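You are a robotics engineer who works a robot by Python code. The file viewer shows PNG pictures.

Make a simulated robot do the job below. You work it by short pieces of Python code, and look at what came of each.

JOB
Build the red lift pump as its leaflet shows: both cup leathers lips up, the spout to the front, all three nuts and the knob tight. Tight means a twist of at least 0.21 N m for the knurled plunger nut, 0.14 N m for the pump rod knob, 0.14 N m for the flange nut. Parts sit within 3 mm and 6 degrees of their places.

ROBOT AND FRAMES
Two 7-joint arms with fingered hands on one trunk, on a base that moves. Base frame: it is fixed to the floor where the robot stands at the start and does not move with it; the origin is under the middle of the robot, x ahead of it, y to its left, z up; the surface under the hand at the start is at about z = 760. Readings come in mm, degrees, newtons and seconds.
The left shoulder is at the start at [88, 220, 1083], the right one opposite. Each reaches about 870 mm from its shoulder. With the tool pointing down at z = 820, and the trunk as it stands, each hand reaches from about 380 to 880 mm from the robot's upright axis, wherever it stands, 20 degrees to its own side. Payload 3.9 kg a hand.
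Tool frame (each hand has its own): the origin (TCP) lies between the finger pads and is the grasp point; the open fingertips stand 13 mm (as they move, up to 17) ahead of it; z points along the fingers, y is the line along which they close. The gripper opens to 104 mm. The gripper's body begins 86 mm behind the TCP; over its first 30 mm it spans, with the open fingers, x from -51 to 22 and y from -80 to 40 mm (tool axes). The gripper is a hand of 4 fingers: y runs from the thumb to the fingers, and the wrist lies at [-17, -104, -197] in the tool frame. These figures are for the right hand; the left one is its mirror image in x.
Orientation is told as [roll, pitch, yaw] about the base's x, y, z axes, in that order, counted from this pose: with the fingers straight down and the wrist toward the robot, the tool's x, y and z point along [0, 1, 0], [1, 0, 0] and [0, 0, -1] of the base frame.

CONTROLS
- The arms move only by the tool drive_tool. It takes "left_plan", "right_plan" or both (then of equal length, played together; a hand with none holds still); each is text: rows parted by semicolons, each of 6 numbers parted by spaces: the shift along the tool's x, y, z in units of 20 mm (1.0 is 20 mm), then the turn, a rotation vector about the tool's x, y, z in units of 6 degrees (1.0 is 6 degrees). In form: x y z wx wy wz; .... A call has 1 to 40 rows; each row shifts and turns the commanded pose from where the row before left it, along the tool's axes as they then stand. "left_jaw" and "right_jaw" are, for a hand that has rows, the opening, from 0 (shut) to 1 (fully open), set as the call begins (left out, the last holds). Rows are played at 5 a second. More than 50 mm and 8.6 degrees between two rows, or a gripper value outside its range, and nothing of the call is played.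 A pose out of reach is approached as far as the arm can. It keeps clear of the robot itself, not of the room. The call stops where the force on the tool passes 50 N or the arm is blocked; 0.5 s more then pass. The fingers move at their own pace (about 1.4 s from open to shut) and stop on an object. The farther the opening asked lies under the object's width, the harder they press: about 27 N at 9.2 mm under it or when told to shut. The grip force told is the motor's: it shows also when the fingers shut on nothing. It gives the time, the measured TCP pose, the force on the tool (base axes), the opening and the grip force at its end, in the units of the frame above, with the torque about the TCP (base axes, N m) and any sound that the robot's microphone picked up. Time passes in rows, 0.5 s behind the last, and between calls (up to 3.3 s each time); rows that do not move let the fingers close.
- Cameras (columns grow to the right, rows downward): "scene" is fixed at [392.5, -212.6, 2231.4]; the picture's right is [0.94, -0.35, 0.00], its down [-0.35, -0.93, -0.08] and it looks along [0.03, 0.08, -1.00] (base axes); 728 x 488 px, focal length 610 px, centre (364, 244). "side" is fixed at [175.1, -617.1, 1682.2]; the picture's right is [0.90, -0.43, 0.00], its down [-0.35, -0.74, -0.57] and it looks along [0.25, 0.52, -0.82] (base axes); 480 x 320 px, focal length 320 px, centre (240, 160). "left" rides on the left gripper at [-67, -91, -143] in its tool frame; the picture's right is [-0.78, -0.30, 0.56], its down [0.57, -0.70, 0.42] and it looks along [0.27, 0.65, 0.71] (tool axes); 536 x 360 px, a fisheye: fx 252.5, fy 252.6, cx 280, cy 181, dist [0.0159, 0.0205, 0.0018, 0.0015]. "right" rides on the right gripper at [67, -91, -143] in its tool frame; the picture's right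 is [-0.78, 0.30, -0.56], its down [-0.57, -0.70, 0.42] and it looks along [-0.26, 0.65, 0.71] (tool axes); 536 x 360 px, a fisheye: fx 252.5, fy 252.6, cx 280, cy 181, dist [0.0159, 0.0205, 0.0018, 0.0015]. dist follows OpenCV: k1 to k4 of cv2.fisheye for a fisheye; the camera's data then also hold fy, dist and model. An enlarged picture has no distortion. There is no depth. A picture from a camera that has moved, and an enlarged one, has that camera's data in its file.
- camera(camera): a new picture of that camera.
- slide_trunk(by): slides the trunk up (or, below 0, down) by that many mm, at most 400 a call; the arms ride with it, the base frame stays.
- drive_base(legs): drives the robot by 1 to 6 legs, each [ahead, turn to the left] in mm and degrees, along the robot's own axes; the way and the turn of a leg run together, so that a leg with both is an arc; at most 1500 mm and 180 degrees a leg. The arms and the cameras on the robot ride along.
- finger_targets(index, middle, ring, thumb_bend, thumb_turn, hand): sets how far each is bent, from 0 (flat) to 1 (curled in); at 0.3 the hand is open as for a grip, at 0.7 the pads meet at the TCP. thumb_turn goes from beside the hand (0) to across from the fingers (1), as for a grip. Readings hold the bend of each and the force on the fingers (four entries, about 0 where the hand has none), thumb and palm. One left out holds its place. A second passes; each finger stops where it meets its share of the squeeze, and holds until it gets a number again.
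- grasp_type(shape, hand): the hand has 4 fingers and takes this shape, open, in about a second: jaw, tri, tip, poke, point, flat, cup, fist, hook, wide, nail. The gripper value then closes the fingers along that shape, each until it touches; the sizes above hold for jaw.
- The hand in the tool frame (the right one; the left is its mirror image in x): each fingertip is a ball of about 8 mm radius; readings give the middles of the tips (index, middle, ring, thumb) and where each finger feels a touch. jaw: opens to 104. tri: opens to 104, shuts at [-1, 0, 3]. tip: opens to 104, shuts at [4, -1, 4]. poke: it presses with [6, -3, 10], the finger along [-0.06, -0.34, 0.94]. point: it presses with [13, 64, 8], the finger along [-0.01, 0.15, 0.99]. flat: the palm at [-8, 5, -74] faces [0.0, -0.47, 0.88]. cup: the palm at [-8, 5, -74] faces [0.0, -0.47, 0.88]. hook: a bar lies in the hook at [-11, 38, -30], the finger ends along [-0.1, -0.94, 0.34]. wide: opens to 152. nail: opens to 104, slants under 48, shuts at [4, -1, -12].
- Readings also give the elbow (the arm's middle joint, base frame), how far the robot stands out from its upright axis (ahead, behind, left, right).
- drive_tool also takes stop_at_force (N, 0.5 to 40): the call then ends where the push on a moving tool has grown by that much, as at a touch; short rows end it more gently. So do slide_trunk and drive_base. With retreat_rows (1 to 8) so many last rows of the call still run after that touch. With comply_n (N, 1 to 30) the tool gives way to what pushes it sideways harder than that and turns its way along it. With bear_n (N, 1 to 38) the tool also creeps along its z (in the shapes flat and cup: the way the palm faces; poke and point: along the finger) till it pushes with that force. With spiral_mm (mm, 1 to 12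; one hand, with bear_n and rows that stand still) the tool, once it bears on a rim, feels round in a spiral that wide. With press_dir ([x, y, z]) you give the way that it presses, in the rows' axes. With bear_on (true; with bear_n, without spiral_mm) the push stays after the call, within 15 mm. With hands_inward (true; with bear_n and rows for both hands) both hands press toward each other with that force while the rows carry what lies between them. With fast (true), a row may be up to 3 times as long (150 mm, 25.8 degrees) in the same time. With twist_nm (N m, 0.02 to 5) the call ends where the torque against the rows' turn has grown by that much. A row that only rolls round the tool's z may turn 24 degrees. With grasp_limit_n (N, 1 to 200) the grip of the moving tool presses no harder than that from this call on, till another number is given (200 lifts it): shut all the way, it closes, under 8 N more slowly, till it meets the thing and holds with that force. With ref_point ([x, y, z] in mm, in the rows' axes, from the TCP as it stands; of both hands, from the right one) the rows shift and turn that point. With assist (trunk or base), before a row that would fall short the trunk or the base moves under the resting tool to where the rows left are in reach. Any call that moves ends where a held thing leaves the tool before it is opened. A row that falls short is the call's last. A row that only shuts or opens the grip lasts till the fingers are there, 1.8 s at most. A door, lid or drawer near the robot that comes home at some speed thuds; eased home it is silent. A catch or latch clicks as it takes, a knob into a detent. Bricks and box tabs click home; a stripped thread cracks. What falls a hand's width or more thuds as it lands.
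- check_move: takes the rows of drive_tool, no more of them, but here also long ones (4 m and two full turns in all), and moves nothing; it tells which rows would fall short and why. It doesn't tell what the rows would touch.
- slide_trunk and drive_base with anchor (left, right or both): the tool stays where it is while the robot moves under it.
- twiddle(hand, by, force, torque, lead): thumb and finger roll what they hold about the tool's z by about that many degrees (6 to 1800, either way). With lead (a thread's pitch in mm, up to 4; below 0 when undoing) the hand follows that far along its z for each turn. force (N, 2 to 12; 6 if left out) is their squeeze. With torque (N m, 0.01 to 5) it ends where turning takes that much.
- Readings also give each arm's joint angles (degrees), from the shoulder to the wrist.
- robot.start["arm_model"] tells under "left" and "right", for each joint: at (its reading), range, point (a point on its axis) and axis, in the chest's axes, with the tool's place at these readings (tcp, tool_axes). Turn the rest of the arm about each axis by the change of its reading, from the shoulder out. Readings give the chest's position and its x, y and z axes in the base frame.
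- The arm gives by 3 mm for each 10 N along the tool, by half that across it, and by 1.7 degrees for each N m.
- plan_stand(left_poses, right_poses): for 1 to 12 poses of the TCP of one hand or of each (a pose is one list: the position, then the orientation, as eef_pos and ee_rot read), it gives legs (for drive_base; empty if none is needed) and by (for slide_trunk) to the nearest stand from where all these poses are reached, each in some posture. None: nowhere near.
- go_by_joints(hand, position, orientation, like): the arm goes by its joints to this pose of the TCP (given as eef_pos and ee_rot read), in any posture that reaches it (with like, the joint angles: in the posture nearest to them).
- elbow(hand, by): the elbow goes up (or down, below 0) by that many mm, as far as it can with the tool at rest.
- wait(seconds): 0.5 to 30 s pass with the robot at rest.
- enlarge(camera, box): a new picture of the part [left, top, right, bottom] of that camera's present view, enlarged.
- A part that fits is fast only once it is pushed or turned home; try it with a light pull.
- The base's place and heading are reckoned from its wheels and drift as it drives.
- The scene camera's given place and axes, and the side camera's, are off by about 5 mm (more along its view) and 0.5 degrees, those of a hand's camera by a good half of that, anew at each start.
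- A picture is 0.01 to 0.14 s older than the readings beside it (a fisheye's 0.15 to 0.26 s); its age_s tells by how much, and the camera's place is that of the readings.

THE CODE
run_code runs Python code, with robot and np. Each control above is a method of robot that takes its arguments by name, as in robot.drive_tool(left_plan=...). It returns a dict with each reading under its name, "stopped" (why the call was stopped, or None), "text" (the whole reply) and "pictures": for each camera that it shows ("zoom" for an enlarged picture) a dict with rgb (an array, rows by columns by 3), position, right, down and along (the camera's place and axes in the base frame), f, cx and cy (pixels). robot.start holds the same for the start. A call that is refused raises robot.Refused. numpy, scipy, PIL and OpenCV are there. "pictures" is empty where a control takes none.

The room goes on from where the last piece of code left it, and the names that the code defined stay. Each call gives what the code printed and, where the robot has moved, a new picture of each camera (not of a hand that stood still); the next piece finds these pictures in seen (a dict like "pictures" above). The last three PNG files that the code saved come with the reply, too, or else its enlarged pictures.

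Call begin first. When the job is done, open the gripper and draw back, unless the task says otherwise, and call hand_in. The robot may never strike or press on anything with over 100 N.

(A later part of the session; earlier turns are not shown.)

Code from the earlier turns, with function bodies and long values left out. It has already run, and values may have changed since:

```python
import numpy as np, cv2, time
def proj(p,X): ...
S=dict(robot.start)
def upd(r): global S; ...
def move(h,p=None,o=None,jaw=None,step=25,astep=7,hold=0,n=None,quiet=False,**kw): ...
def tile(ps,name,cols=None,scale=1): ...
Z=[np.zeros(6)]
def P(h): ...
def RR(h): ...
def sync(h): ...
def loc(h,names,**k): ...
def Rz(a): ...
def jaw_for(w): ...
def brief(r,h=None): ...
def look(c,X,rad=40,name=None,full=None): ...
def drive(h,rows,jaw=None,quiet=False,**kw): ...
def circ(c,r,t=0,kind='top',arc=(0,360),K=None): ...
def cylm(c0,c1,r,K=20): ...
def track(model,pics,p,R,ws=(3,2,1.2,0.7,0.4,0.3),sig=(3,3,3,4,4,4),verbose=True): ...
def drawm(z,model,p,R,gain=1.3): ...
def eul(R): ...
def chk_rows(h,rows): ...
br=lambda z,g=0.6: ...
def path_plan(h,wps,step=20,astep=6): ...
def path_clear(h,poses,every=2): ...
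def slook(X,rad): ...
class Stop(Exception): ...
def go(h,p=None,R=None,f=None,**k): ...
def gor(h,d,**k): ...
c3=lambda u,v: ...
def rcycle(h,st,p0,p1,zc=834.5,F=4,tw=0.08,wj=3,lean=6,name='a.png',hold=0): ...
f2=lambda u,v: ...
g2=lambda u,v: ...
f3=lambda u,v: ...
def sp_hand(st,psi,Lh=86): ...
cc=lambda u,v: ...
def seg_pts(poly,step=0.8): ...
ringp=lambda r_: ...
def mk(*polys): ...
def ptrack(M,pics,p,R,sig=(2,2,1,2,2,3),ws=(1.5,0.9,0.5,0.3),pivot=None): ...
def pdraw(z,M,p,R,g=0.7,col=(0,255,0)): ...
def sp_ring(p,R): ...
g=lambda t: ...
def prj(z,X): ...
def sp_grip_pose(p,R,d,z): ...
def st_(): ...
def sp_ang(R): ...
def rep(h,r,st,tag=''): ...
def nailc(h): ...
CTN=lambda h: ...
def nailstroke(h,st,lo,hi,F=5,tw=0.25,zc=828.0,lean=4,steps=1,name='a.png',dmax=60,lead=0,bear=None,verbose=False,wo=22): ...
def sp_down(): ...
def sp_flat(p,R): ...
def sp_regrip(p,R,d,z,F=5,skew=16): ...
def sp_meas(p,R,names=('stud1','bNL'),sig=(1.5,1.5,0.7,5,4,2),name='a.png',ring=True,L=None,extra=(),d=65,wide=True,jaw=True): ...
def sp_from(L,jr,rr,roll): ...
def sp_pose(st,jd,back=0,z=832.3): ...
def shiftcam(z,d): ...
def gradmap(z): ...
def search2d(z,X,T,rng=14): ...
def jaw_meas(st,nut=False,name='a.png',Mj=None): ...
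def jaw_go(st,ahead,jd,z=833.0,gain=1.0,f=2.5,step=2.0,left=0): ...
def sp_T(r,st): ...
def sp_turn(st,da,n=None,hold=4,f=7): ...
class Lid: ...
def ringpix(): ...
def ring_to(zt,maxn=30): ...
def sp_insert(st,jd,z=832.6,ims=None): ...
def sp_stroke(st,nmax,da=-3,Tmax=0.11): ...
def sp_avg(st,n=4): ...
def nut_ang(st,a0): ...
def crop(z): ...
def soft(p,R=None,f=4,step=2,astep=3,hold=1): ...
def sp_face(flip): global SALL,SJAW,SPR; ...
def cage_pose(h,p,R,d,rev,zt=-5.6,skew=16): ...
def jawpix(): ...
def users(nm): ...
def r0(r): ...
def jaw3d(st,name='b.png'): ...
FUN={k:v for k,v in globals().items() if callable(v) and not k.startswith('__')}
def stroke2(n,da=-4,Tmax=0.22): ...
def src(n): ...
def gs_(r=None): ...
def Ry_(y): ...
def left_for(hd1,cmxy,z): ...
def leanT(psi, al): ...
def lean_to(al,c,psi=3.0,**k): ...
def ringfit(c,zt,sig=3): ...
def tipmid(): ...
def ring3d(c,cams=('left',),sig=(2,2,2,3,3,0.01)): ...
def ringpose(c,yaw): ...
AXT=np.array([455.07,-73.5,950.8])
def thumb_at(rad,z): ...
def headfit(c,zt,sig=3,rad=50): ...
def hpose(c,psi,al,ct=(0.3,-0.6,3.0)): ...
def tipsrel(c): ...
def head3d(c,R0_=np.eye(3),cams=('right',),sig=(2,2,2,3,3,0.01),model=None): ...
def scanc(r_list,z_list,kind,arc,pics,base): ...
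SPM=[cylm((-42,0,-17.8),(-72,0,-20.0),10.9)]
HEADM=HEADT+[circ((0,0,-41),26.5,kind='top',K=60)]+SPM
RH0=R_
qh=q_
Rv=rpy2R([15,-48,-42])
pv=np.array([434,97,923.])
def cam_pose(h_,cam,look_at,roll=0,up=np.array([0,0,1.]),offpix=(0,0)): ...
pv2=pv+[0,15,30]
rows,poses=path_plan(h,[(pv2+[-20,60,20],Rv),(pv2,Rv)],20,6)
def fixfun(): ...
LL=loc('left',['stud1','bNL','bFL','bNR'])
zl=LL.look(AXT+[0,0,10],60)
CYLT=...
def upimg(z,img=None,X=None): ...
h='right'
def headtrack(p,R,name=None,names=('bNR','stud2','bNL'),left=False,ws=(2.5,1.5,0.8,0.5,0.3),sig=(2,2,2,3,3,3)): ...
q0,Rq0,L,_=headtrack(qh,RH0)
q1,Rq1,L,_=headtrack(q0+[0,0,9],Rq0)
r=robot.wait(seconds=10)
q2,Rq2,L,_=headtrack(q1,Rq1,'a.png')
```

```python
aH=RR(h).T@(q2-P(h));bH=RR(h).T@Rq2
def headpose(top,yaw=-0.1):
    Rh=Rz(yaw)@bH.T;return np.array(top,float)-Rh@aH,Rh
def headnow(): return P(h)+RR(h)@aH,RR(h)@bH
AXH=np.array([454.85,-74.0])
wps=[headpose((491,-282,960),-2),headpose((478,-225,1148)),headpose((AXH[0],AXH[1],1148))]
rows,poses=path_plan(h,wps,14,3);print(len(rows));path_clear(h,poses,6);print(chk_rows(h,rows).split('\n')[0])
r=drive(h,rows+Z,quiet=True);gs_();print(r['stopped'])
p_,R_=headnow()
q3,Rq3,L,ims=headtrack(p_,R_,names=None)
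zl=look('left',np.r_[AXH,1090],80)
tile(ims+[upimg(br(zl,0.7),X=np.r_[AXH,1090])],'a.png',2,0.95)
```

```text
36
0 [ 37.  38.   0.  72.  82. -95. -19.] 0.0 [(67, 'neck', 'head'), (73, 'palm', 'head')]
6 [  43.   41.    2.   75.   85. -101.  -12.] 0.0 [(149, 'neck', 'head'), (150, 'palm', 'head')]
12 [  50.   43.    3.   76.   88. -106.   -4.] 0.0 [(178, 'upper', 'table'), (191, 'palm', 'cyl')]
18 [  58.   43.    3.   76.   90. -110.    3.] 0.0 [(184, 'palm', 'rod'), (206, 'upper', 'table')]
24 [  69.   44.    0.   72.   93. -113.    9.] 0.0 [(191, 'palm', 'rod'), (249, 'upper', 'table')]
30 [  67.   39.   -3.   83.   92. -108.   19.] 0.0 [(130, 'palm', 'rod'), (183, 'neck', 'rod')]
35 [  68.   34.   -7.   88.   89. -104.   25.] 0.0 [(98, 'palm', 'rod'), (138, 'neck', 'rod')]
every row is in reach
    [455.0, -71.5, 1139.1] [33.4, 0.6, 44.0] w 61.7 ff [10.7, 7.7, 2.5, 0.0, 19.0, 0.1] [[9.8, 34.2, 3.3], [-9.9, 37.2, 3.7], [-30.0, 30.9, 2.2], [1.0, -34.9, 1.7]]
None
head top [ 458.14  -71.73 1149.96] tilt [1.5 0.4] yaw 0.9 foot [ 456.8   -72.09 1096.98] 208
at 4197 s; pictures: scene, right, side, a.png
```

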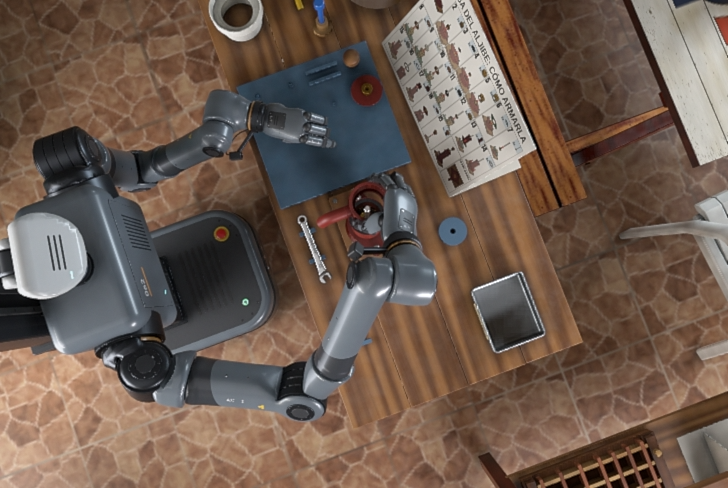

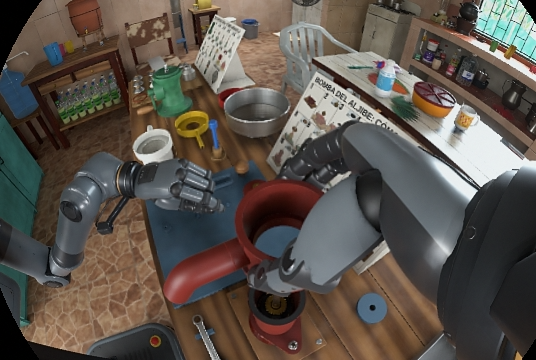

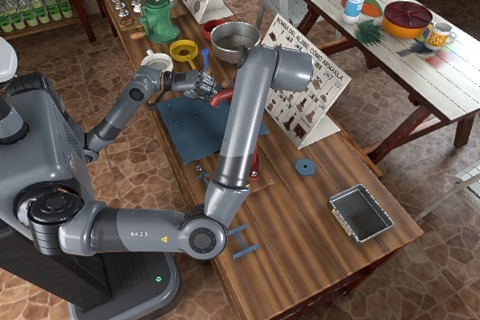

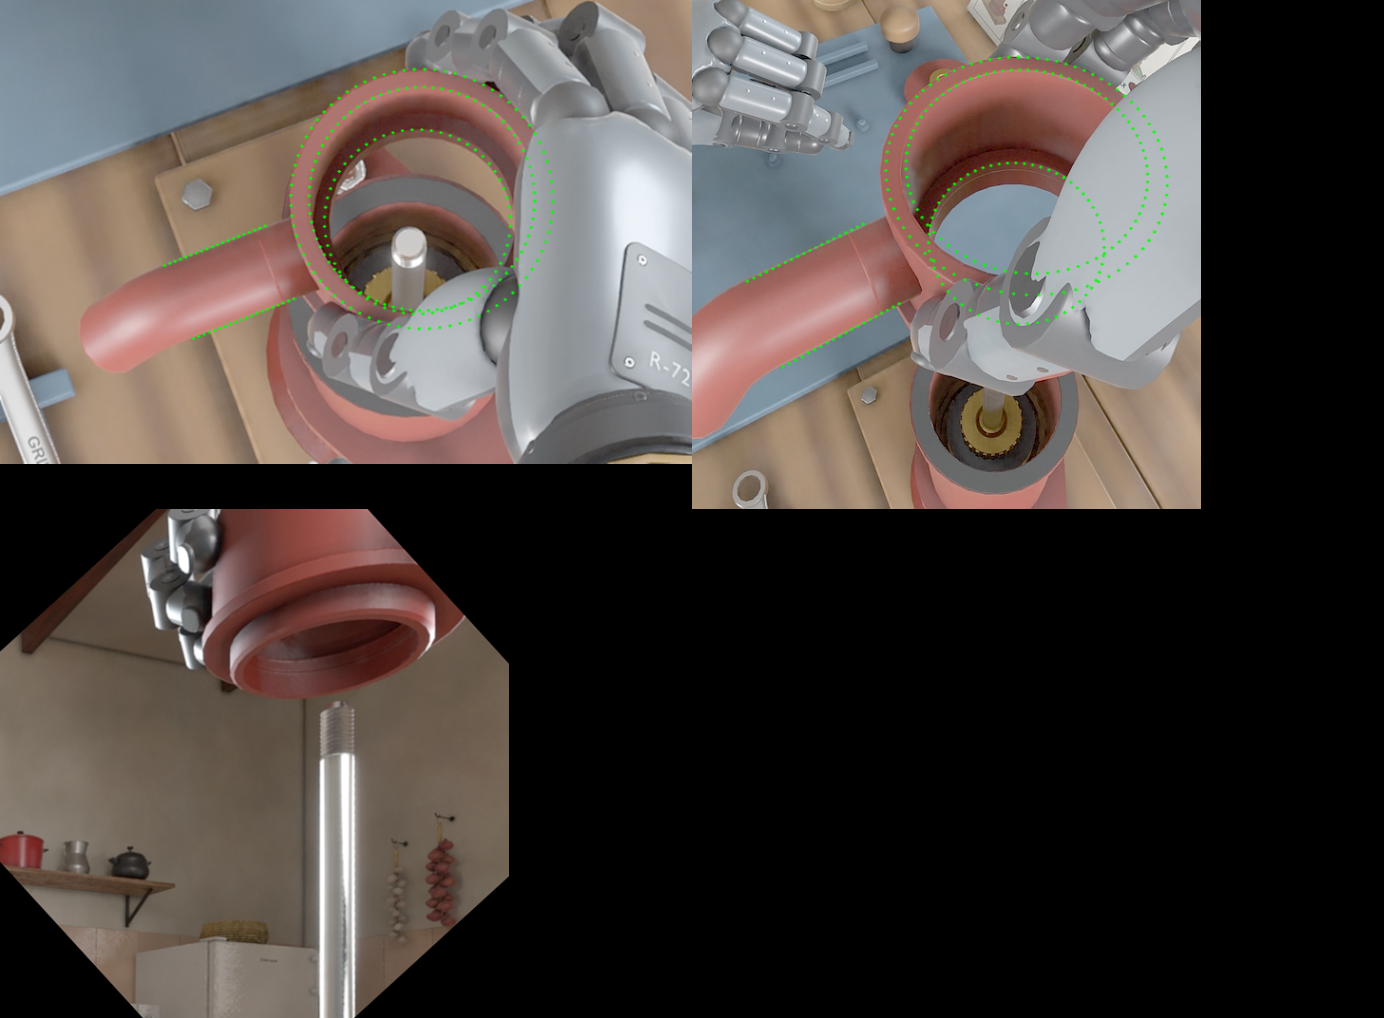

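```python
p1,R1=headpose((AXH[0]-1.5,AXH[1]-1.5,1070));go(h,p1,R1,step=8,hold=0,f=4)
p1,R1=headpose((AXH[0]-1.5,AXH[1]-1.5,1018));go(h,p1,R1,step=6,hold=1,f=4)
LL=loc('left',['stud1','bNL','bFL','bNR'],verbose=False)
SIDEM=[circ((0,0,-41),40,kind='near',K=50),circ((0,0,-45),40,kind='near',K=50),cylm((0,0,-45.5),(0,0,-51.5),30.3,K=8),cylm((0,0,-25),(0,0,-40),36,K=10),circ((0,0,-53),29.3,kind='near',K=50)]
def headall(name='a.png',p=None,R=None,upd_=True):
    global aH,bH
    if p is None: p,R=headnow()
    q,Rq,L,ims=headtrack(p,R,names=('bNR','stud2','bNL'))
    zl=LL.look(q+[0,0,-50],52)
    im=drawm(br(zl,0.7),SIDEM,q,Rq);im=drawm(dict(zl,rgb=im),[circ((0,0,956),38.8,kind='top',K=90),circ((0,0,956),31,kind='top',K=60)],np.r_[AXH,0],np.eye(3),gain=1.0)
    if upd_: aH=RR(h).T@(q-P(h));bH=RR(h).T@Rq
    if name: tile(ims+[upimg(zl,im,X=q+[0,0,-50]),upimg(br(zl,0.7),X=q+[0,0,-50])],name,2,1.0)
    return q,Rq
q4,Rq4=headall()
```

```text
R pos [ 450.4  -73.2 1055.1] rot [33.1  0.5 44.1] F [ 0.4  0.7 -4.7] T [ 0.02 -0.12  0.  ] w 62.2 gf 21.2 t 4200.8
   touch [[10.1, 34.0, 2.8], [-10.0, 37.3, 3.6], [-29.7, 30.7, 1.7], [-0.9, -35.3, 2.0]] ff [9.7, 7.9, 2.8, 0.0, 18.5]
  extra {'stops so far': '2, the hardest at 74 N'}
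R pos [ 452.9  -75.8 1007.9] rot [32.8  0.2 44.2] F [-0.3  0.6 -4.9] T [-0.01 -0.11 -0.01] w 61.0 gf 19.2 t 4203.5
   touch [[9.7, 35.7, 2.2], [-9.9, 37.4, 3.6], [-29.8, 31.0, 2.1], [0.0, -33.7, 2.0]] ff [10.4, 8.0, 2.4, 0.1, 19.3]
  extra {'stops so far': '2, the hardest at 74 N'}
head top [ 455.31  -76.64 1017.17] tilt [-1.4  0.7] yaw 0.3 foot [456.63 -77.32 964.19] 213
at 4204 s; pictures: scene, right, side, a.png
```

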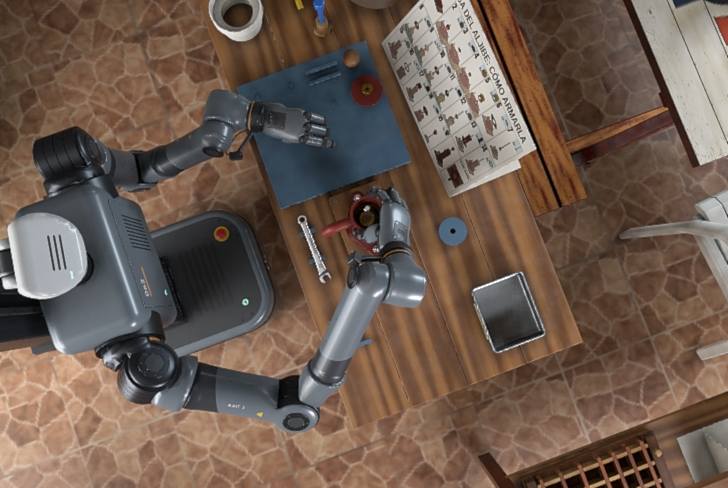

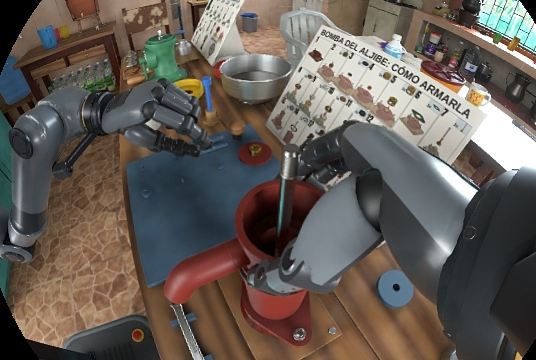

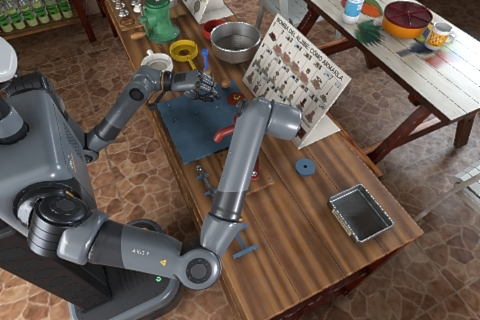

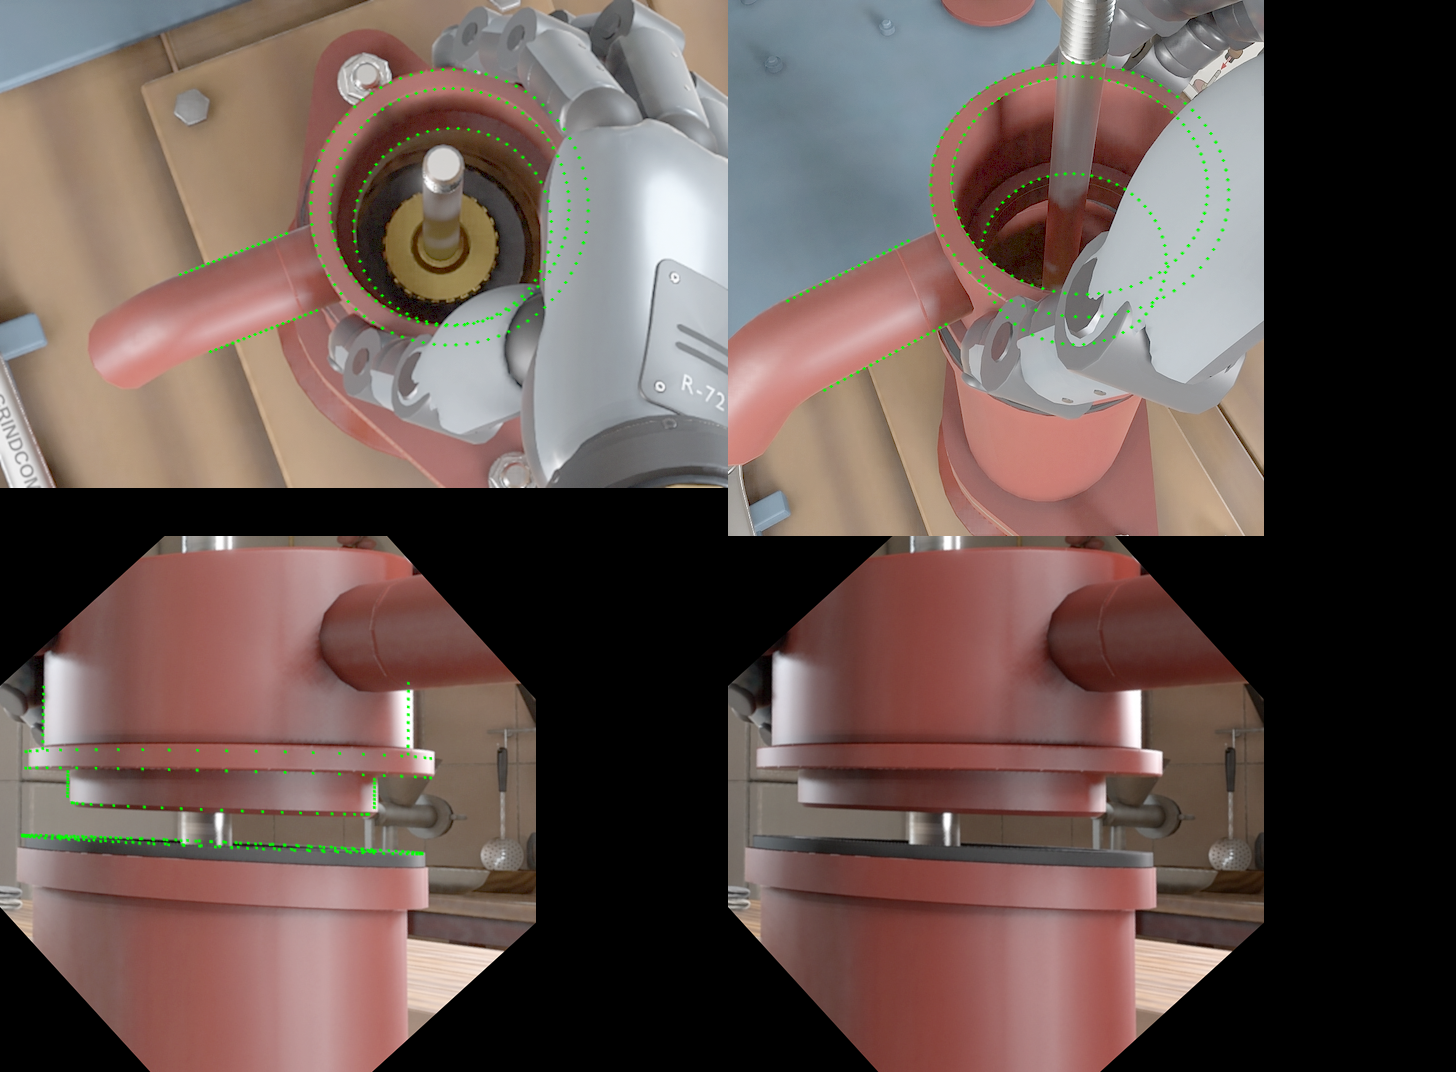

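```python
for i,zt_ in enumerate((1013.5,1012,1012,1012)):
    p1,R1=headpose((AXH[0],AXH[1],zt_));go(h,p1,R1,step=1.5,astep=1,hold=2,f=3)
    q4,Rq4=headall()
    ft=q4+Rq4@[0,0,-53]
    if i>0 and np.linalg.norm(ft[:2]-AXH)<0.7: break
```

```text
R pos [ 452.2  -72.1 1003.7] rot [34.5  0.6 44.3] F [ 0.24 -0.17 -4.66] T [ 0.02 -0.07 -0.02] w 61.4 gf 19.6 t 4205.7
   touch [[10.1, 34.6, 2.4], [-10.4, 37.3, 4.6], [-30.3, 31.0, 2.1], [-0.3, -33.8, 1.3]] ff [10.1, 8.2, 2.8, 0.0, 19.1]
  extra {'stops so far': '2, the hardest at 74 N'}
head top [ 455.23  -74.61 1014.95] tilt [ 0.3 -0.1] yaw 0.2 foot [454.95 -74.52 961.95] 234
R pos [451.  -73.1 999.5] rot [34.2  0.3 43.6] F [ 0.07 -0.1  -5.15] T [ 0.02 -0.1   0.  ] w 61.0 gf 18.8 t 4207.7
   touch [[10.3, 33.8, 2.3], [-10.7, 36.9, 4.1], [-30.2, 31.3, 1.9], [-1.3, -34.0, 1.4]] ff [10.2, 8.1, 2.7, 0.0, 19.0]
  extra {'stops so far': '2, the hardest at 74 N'}
head top [ 455.34  -75.12 1010.08] tilt [-0.2 -0.4] yaw 0.1 foot [455.51 -74.78 957.08] 219
R pos [ 451.1  -71.7 1002.9] rot [34.   0.7 43.7] F [-0.08  0.13 -5.08] T [ 0.   -0.09  0.  ] w 61.2 gf 18.9 t 4209.5
   touch [[11.7, 34.9, 2.2], [-9.3, 37.6, 3.7], [-30.1, 30.5, 1.5], [-0.5, -34.0, 2.3]] ff [10.2, 8.1, 2.4, 0.0, 18.7]
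  extra {'stops so far': '2, the hardest at 74 N'}
head top [ 454.48  -73.04 1012.36] tilt [-0.   0.6] yaw -0.2 foot [454.52 -73.58 959.36] 222
at 4210 s; pictures: scene, right, side, a.png
```

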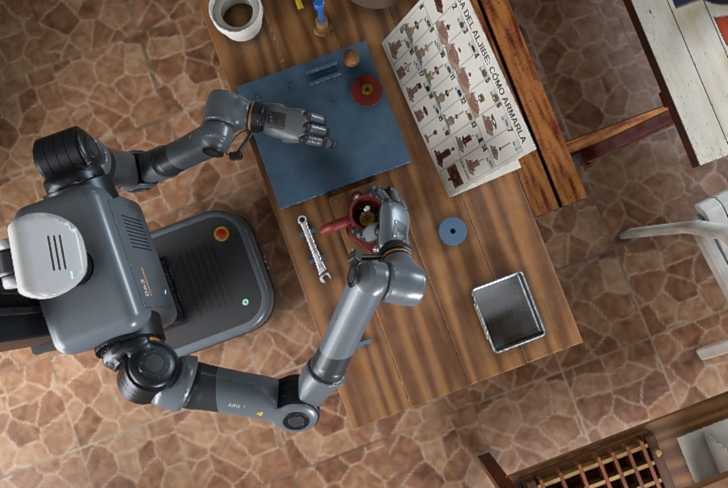

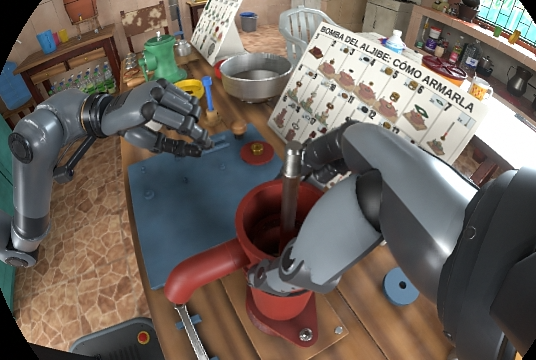

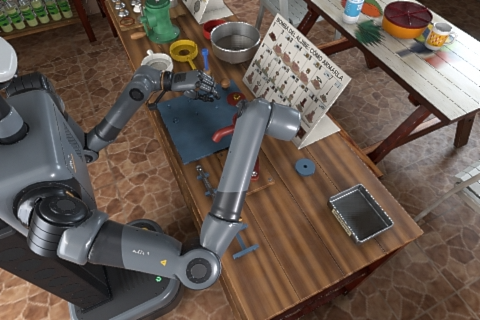

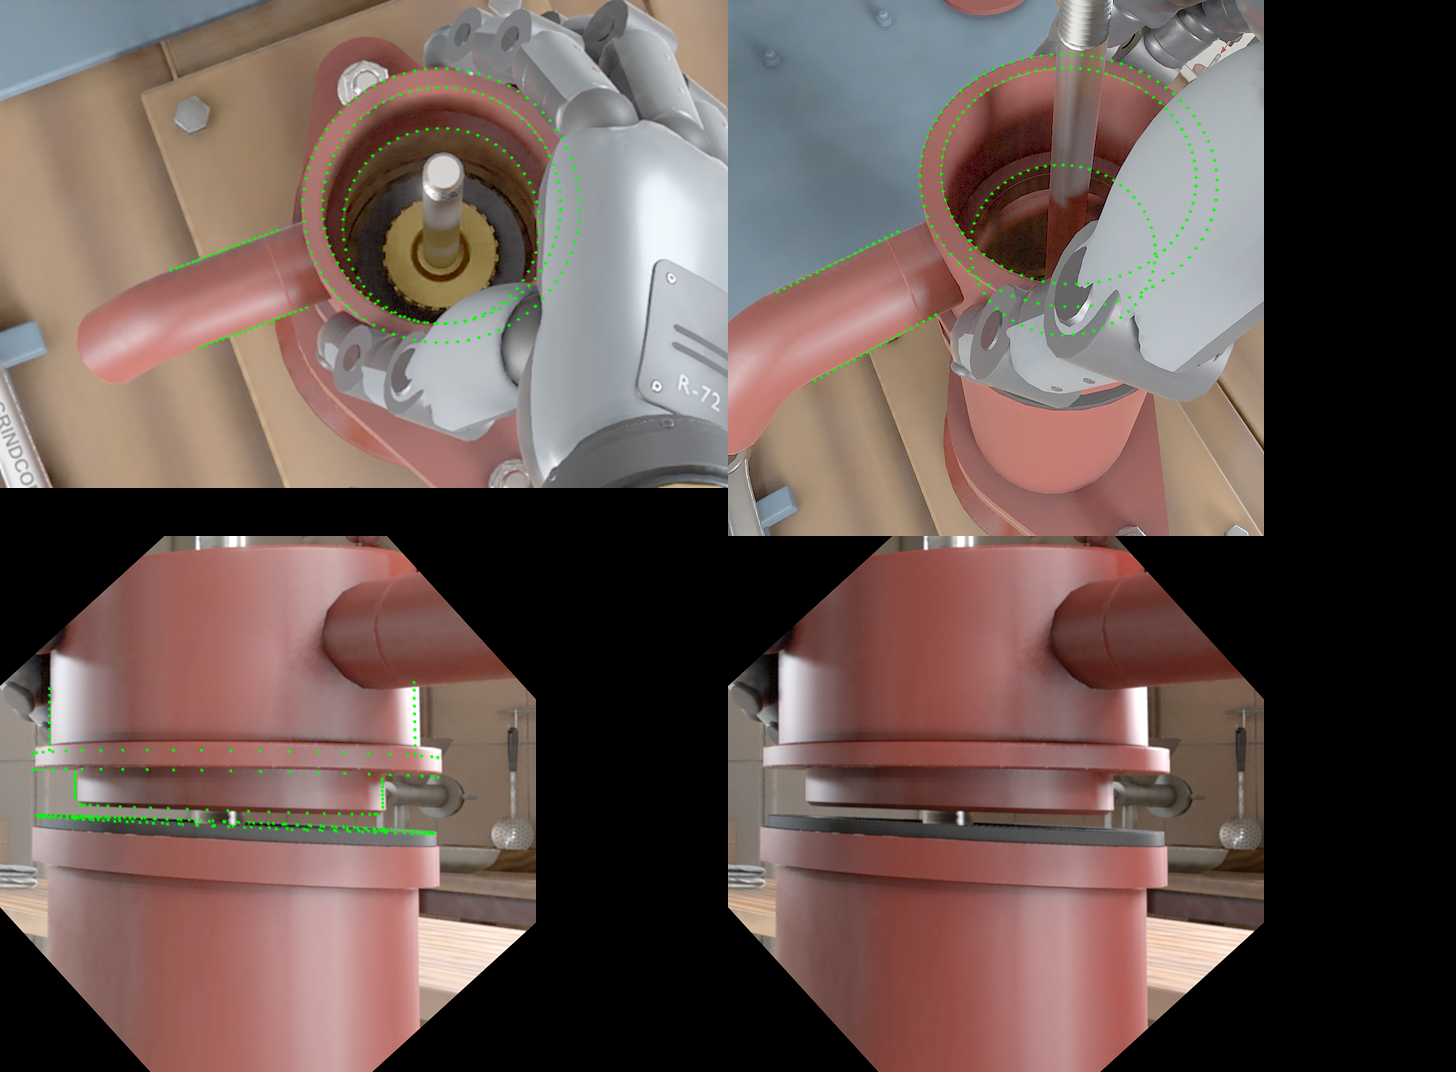

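```python
try: go(h,P(h)+[0.2,0,-12],step=1.2,hold=2,f=3)
except Stop as e: sync(h)
r=drive(h,Z*3,quiet=True);print(r[h+'_mean force'],r[h+'_torque'])
q4,Rq4=headall()
```

```text
R pos [ 449.7  -70.5 1002.8] rot [33.8  0.4 43.5] F [-2.9  2.1  3.5] T [-0.17 -0.12 -0.06] w 56.0 gf 15.5 t 4211.6
   touch [[9.0, 32.2, 4.2], [-11.1, 36.0, 3.7], None, [1.8, -36.1, 3.0]] ff [2.1, 2.4, 0.3, 0.0, 11.3]
  STOPPED: stopped in row 6 (right hand): the force on the tool changed by as much as was asked; the commanded pose now l
  extra {'stops so far': '2, the hardest at 74 N'}
[1.87, 2.55, 17.67] [-0.02, 0.65, 0.87]
head top [ 452.49  -70.27 1019.9 ] tilt [ 0.2 -0.3] yaw 0.9 foot [452.31 -69.98 966.9 ] 111
at 4214 s; pictures: scene, right, side, a.png
```

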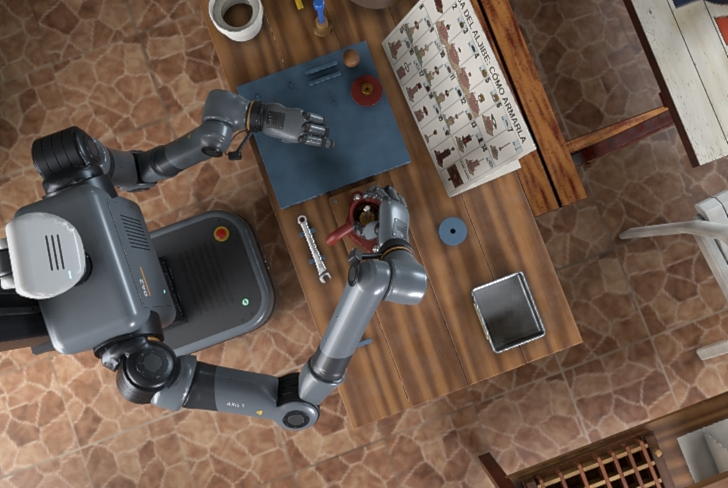

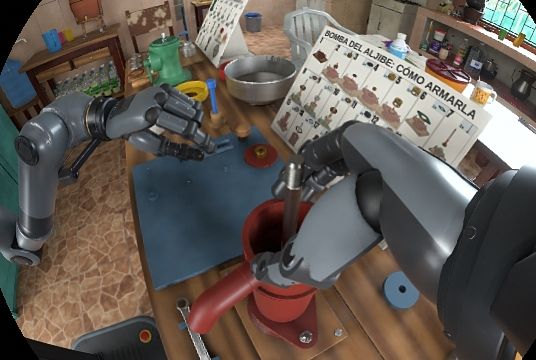

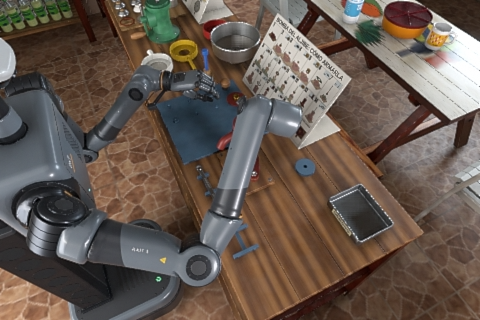

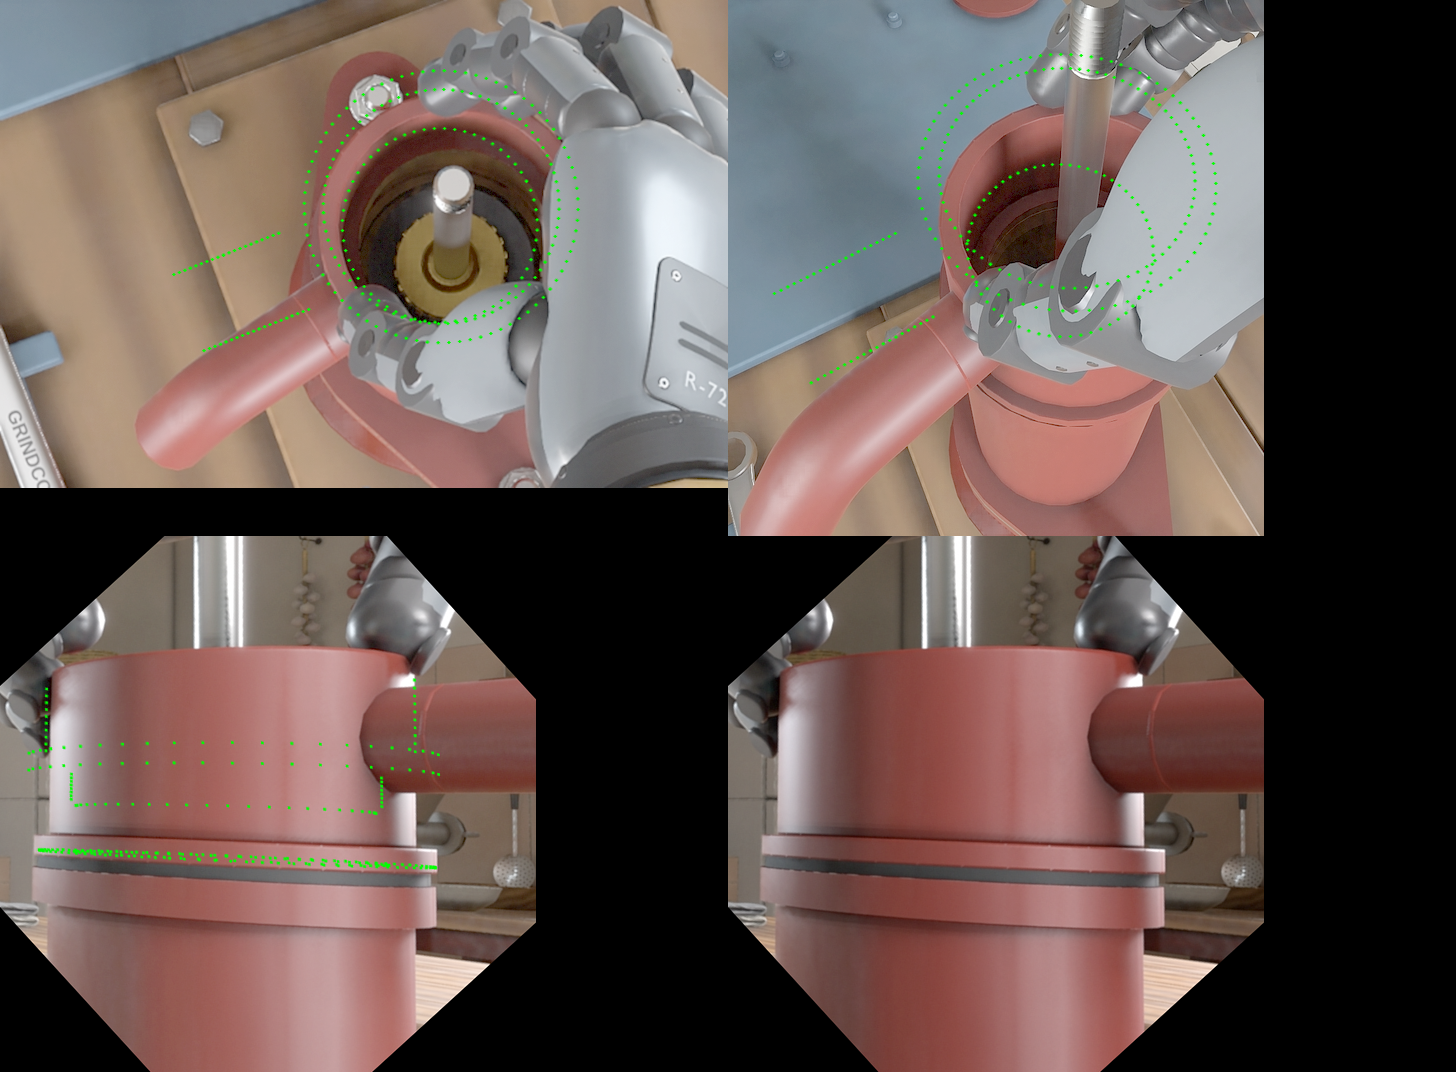

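```python
print(P(h),S[h+'_eef_pos'],S[h+'_gripper_width'],S[h+'_finger forces'])
r=move(h,P(h)+[0,0,9],None,jaw=jaw_for(92),step=3,hold=4,quiet=True,grasp_limit_n=200);brief(r,h)
if r['stopped']: sync(h)
q5,Rq5=headall(p=np.array([454.85,-74,999.]),R=Rz(17),upd_=False)
```

```text
[ 450.36  -70.85 1012.62] [449.9, -70.4, 1011.4] 53.0 [0.0, 0.1, 0.1, 0.0, 0.1, 0.1]
R pos [ 449.8  -71.5 1006.7] rot [34.   0.9 43.7] F [ 0.37  0.15 -0.02] T [ 0.02 -0.02 -0.04] w 92.2 gf 0.0 t 4215.2
  extra {'stops so far': '2, the hardest at 74 N'}
head top [ 455.27  -74.24 1001.28] tilt [-0.   0.1] yaw 18.7 foot [455.3  -74.34 948.28] 191
at 4216 s; pictures: scene, right, side, a.png
```

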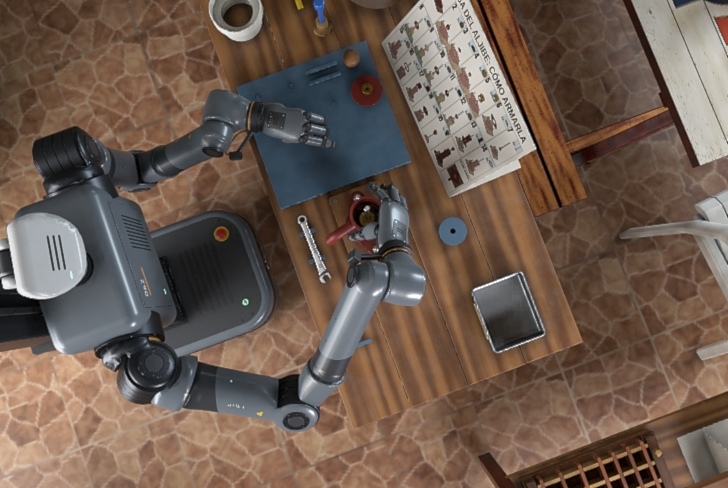

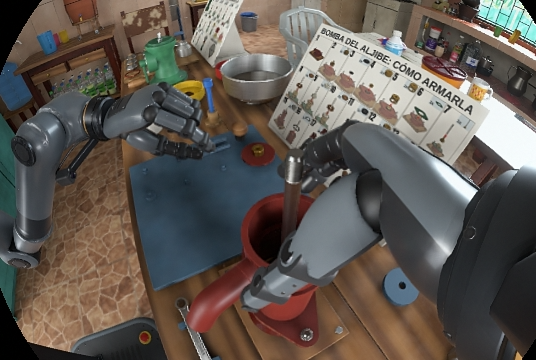

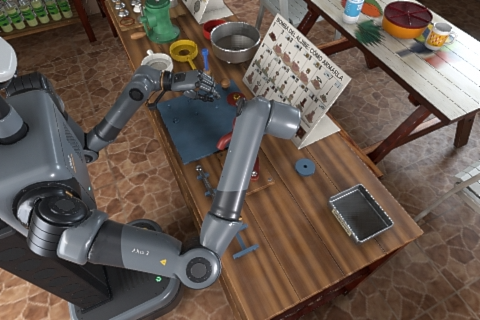

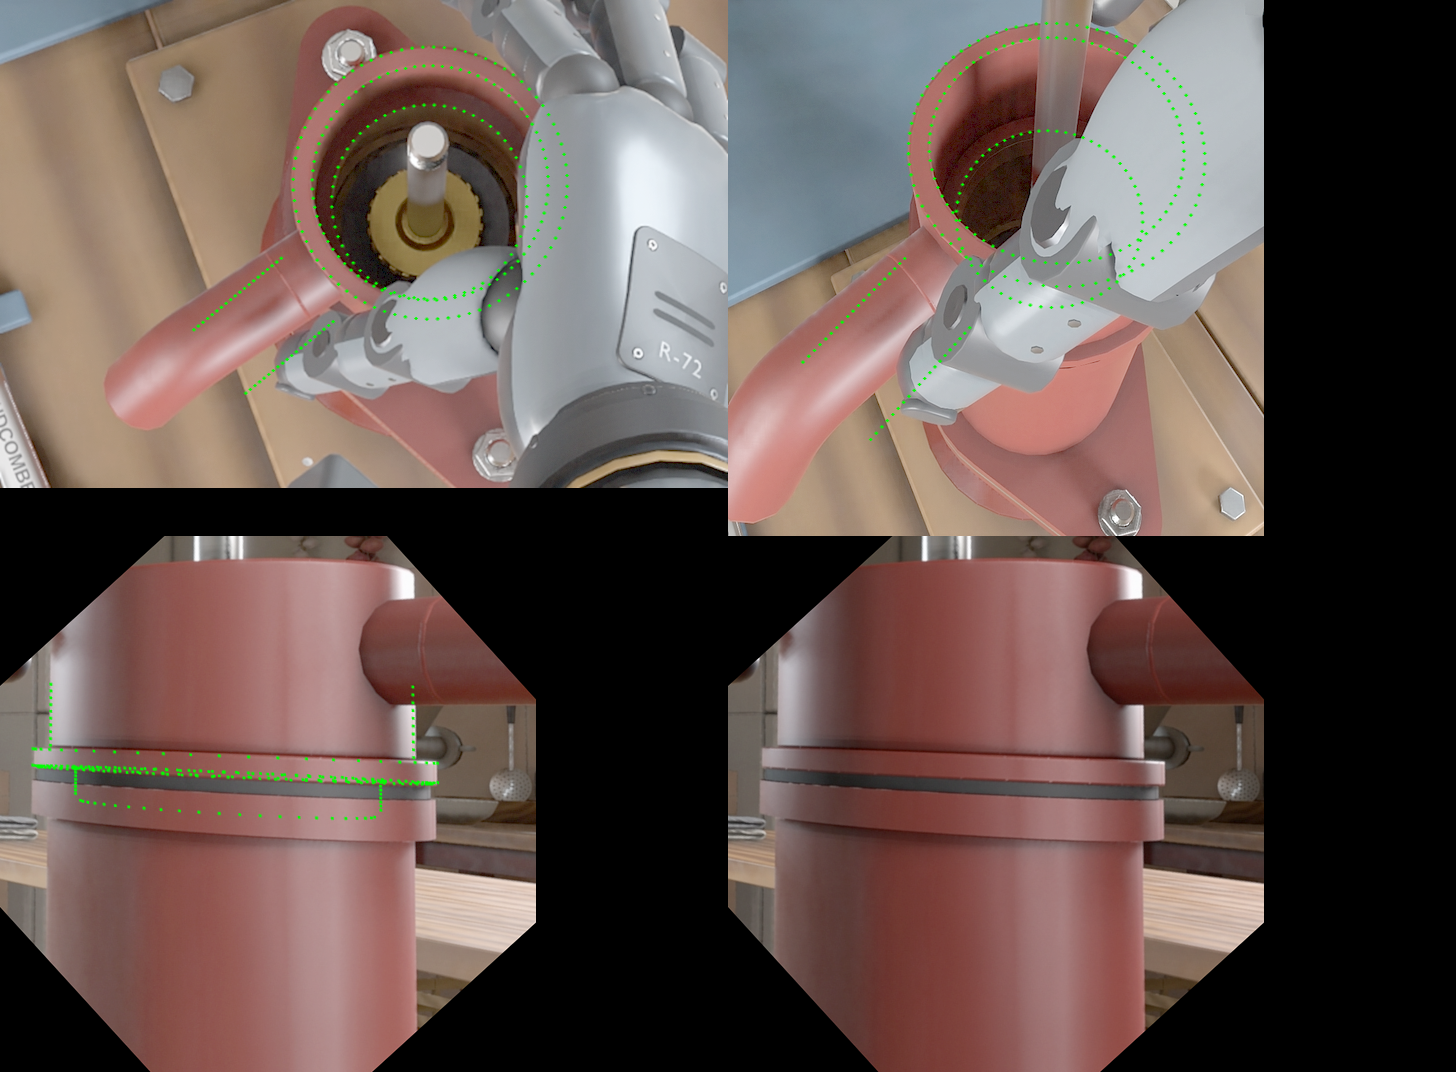

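```python
sync(h);print(P(h))
HTOP=np.array([455.2,-74.2,1001.2])
def spoutfit(a0,name=None):
    z=slook(HTOP+Rz(a0)@[-45,0,-15],62);res=[]
    for d in (0,-3,3,-6,6):
        q,R=track(SPM,[z],HTOP,Rz(a0+d),sig=(0.01,0.01,0.01,0.01,0.01,4),ws=(2,1.2,0.6,0.35),verbose=False);res.append((LASTINL,round(eul(R)[2],2)))
    res.sort(reverse=True);print('spout',res)
    im=drawm(br(z,0.7),HEADM,HTOP,Rz(res[0][1]))
    if name: tile([im],name,1,1.2)
    return res[0][1],im
aS,im=spoutfit(13)
def around(da,dz=0):
    D=Rz(da);c=np.r_[HTOP[:2],0];return c+D@(P(h)-c)+[0,0,dz],D@RR(h)
tipsrel(HTOP)
p1,R1=around(16,2)
rows,poses=path_plan(h,[(p1,R1),(p1-[0,0,22],R1)],5,4);path_clear(h,poses,3);print(chk_rows(h,rows))
tile([im],'a.png',1,1.2)
```

```text
[ 449.9  -71.4 1006.5]
spout [(21, np.float64(13.47)), (20, np.float64(13.48)), (12, np.float64(10.38)), (10, np.float64(7.56)), (6, np.float64(19.13))]
tips r,az,z [(np.float64(56.2), 62, np.float64(1008.3)), (np.float64(51.8), 42, np.float64(995.9)), (np.float64(56.1), 21, np.float64(986.0)), (np.float64(57.3), -143, np.float64(1004.3))]
0 [ 55.  44. -21.  95.  98. -87.  16.] 0.0 [(15, 'palm', 'rod'), (56, 'neck', 'rod')]
3 [ 61.  40. -22.  85. 103. -94.   4.] 0.0 [(15, 'palm', 'rod'), (56, 'neck', 'rod')]
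6 [ 59.  40. -22.  85. 103. -94.   3.] 0.0 [(15, 'palm', 'rod'), (53, 'neck', 'rod')]
8 [ 58.  40. -22.  86. 102. -93.   2.] 0.0 [(15, 'palm', 'rod'), (53, 'neck', 'rod')]
every row is in reach
right fingertips at the last pose, as now bent (base frame): [[467.0, -20.0, 990.0], [483.0, -30.0, 977.0], [502.0, -41.0, 968.0], [421.0, -120.0, 986.0]]
at 4216 s; pictures: scene, side, a.png
```

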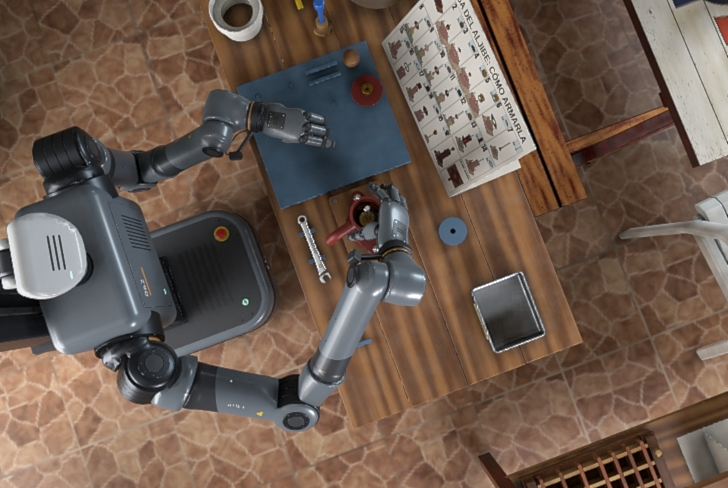

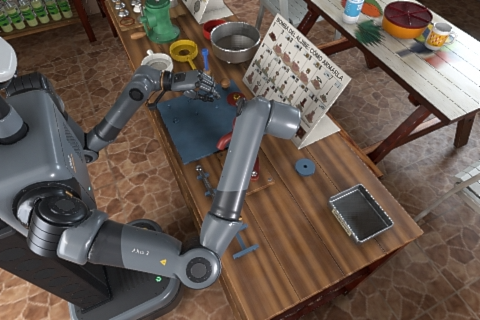

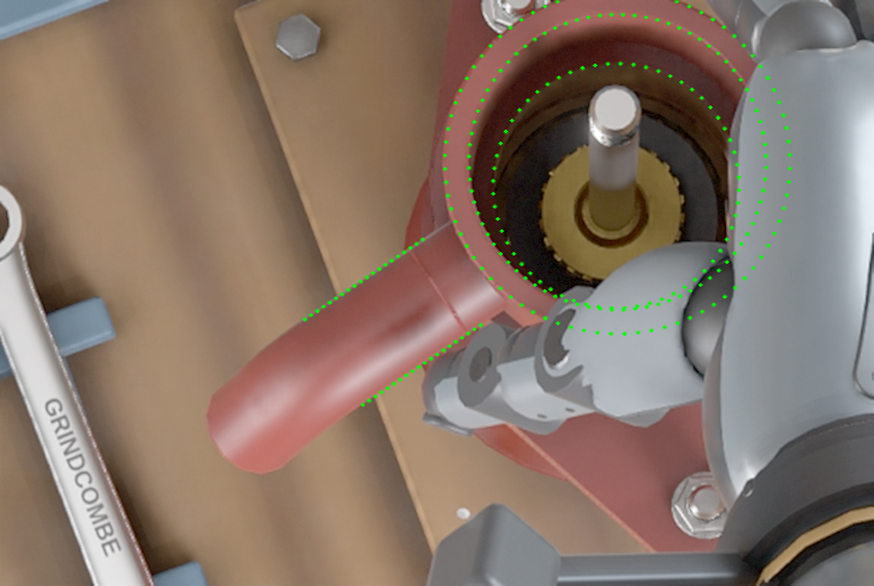

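```python
p1,R1=around(9,0);p1=p1+Rz(9)@np.array([2.0,0.5,0])
go(h,p1,R1,step=3,astep=3,hold=0,f=4)
go(h,p1-[0,0,20],R1,step=3,hold=2,f=3);tipsrel(HTOP)
def swing(da,f=7):
    n=max(1,int(round(abs(da)/1.2)));wps=[around(da*(i+1)/n) for i in range(n)]
    rows,_=path_plan(h,wps,10,5)
    r=drive(h,rows+Z*3,quiet=True,stop_at_force=f)
    p=np.array(r[h+'_eef_pos']);F=np.array(r.get(h+'_mean force',r[h+'_contact_force']))
    print('yaw',r[h+'_ee_rot'][2],'F',F,'Tz %.3f'%(r[h+'_torque'][2]+np.cross((p-HTOP)/1000,F)[2]),'ff',r[h+'_finger forces'],r['stopped'],[l for l in r['text'].split('\n') if 'crack' in l or 'click' in l or 'sound' in l])
    if r['stopped']: sync(h)
    return r
for i in range(4):
    r=swing(-4);aS,im=spoutfit(aS)
    if r['stopped'] or aS<11.5: break
tile([im],'a.png',1,1.2)
```

```text
R pos [ 452.9  -70.9 1007.7] rot [34.1  0.8 52.7] F [-0.1 -0.6  0.1] T [ 0.03  0.01 -0.01] w 92.2 gf 0.0 t 4216.8
  extra {'stops so far': '2, the hardest at 74 N'}
R pos [451.8 -72.1 986.2] rot [34.   0.8 52.6] F [-0.36  0.01 -0.42] T [0.   0.   0.02] w 92.2 gf 0.0 t 4218.7
  extra {'stops so far': '2, the hardest at 74 N'}
tips r,az,z [(np.float64(57.2), 69, np.float64(988.1)), (np.float64(53.4), 49, np.float64(975.6)), (np.float64(58.2), 29, np.float64(965.8)), (np.float64(55.6), -133, np.float64(983.9))]
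yaw 48.6 F [ 0.02  0.1  -0.28] Tz -0.000 ff [0.0, 0.0, 0.1, 0.1, 0.0, 0.0] None []
spout [(26, np.float64(13.34)), (26, np.float64(13.32)), (12, np.float64(10.44)), (12, np.float64(7.78)), (8, np.float64(20.06))]
yaw 44.4 F [0.07 0.06 0.05] Tz 0.019 ff [0.0, 0.1, 0.0, 0.0, 0.1, 0.0] None []
spout [(25, np.float64(13.31)), (15, np.float64(10.37)), (13, np.float64(7.82)), (9, np.float64(19.82)), (5, np.float64(18.33))]
yaw 40.5 F [0.25 0.05 0.34] Tz -0.021 ff [0.0, 0.0, 0.0, 0.0, 0.0, 0.0] None []
spout [(25, np.float64(13.3)), (16, np.float64(13.65)), (15, np.float64(10.52)), (12, np.float64(8.21)), (11, np.float64(19.94))]
yaw 36.6 F [ 1.01 -1.79  1.01] Tz 0.110 ff [0.0, 0.0, 0.0, 0.0, 0.0, 0.0] None []
spout [(20, np.float64(10.63)), (16, np.float64(19.06)), (14, np.float64(7.92)), (11, np.float64(17.31)), (8, np.float64(12.56))]
at 4228 s; pictures: scene, right, side, a.png
```

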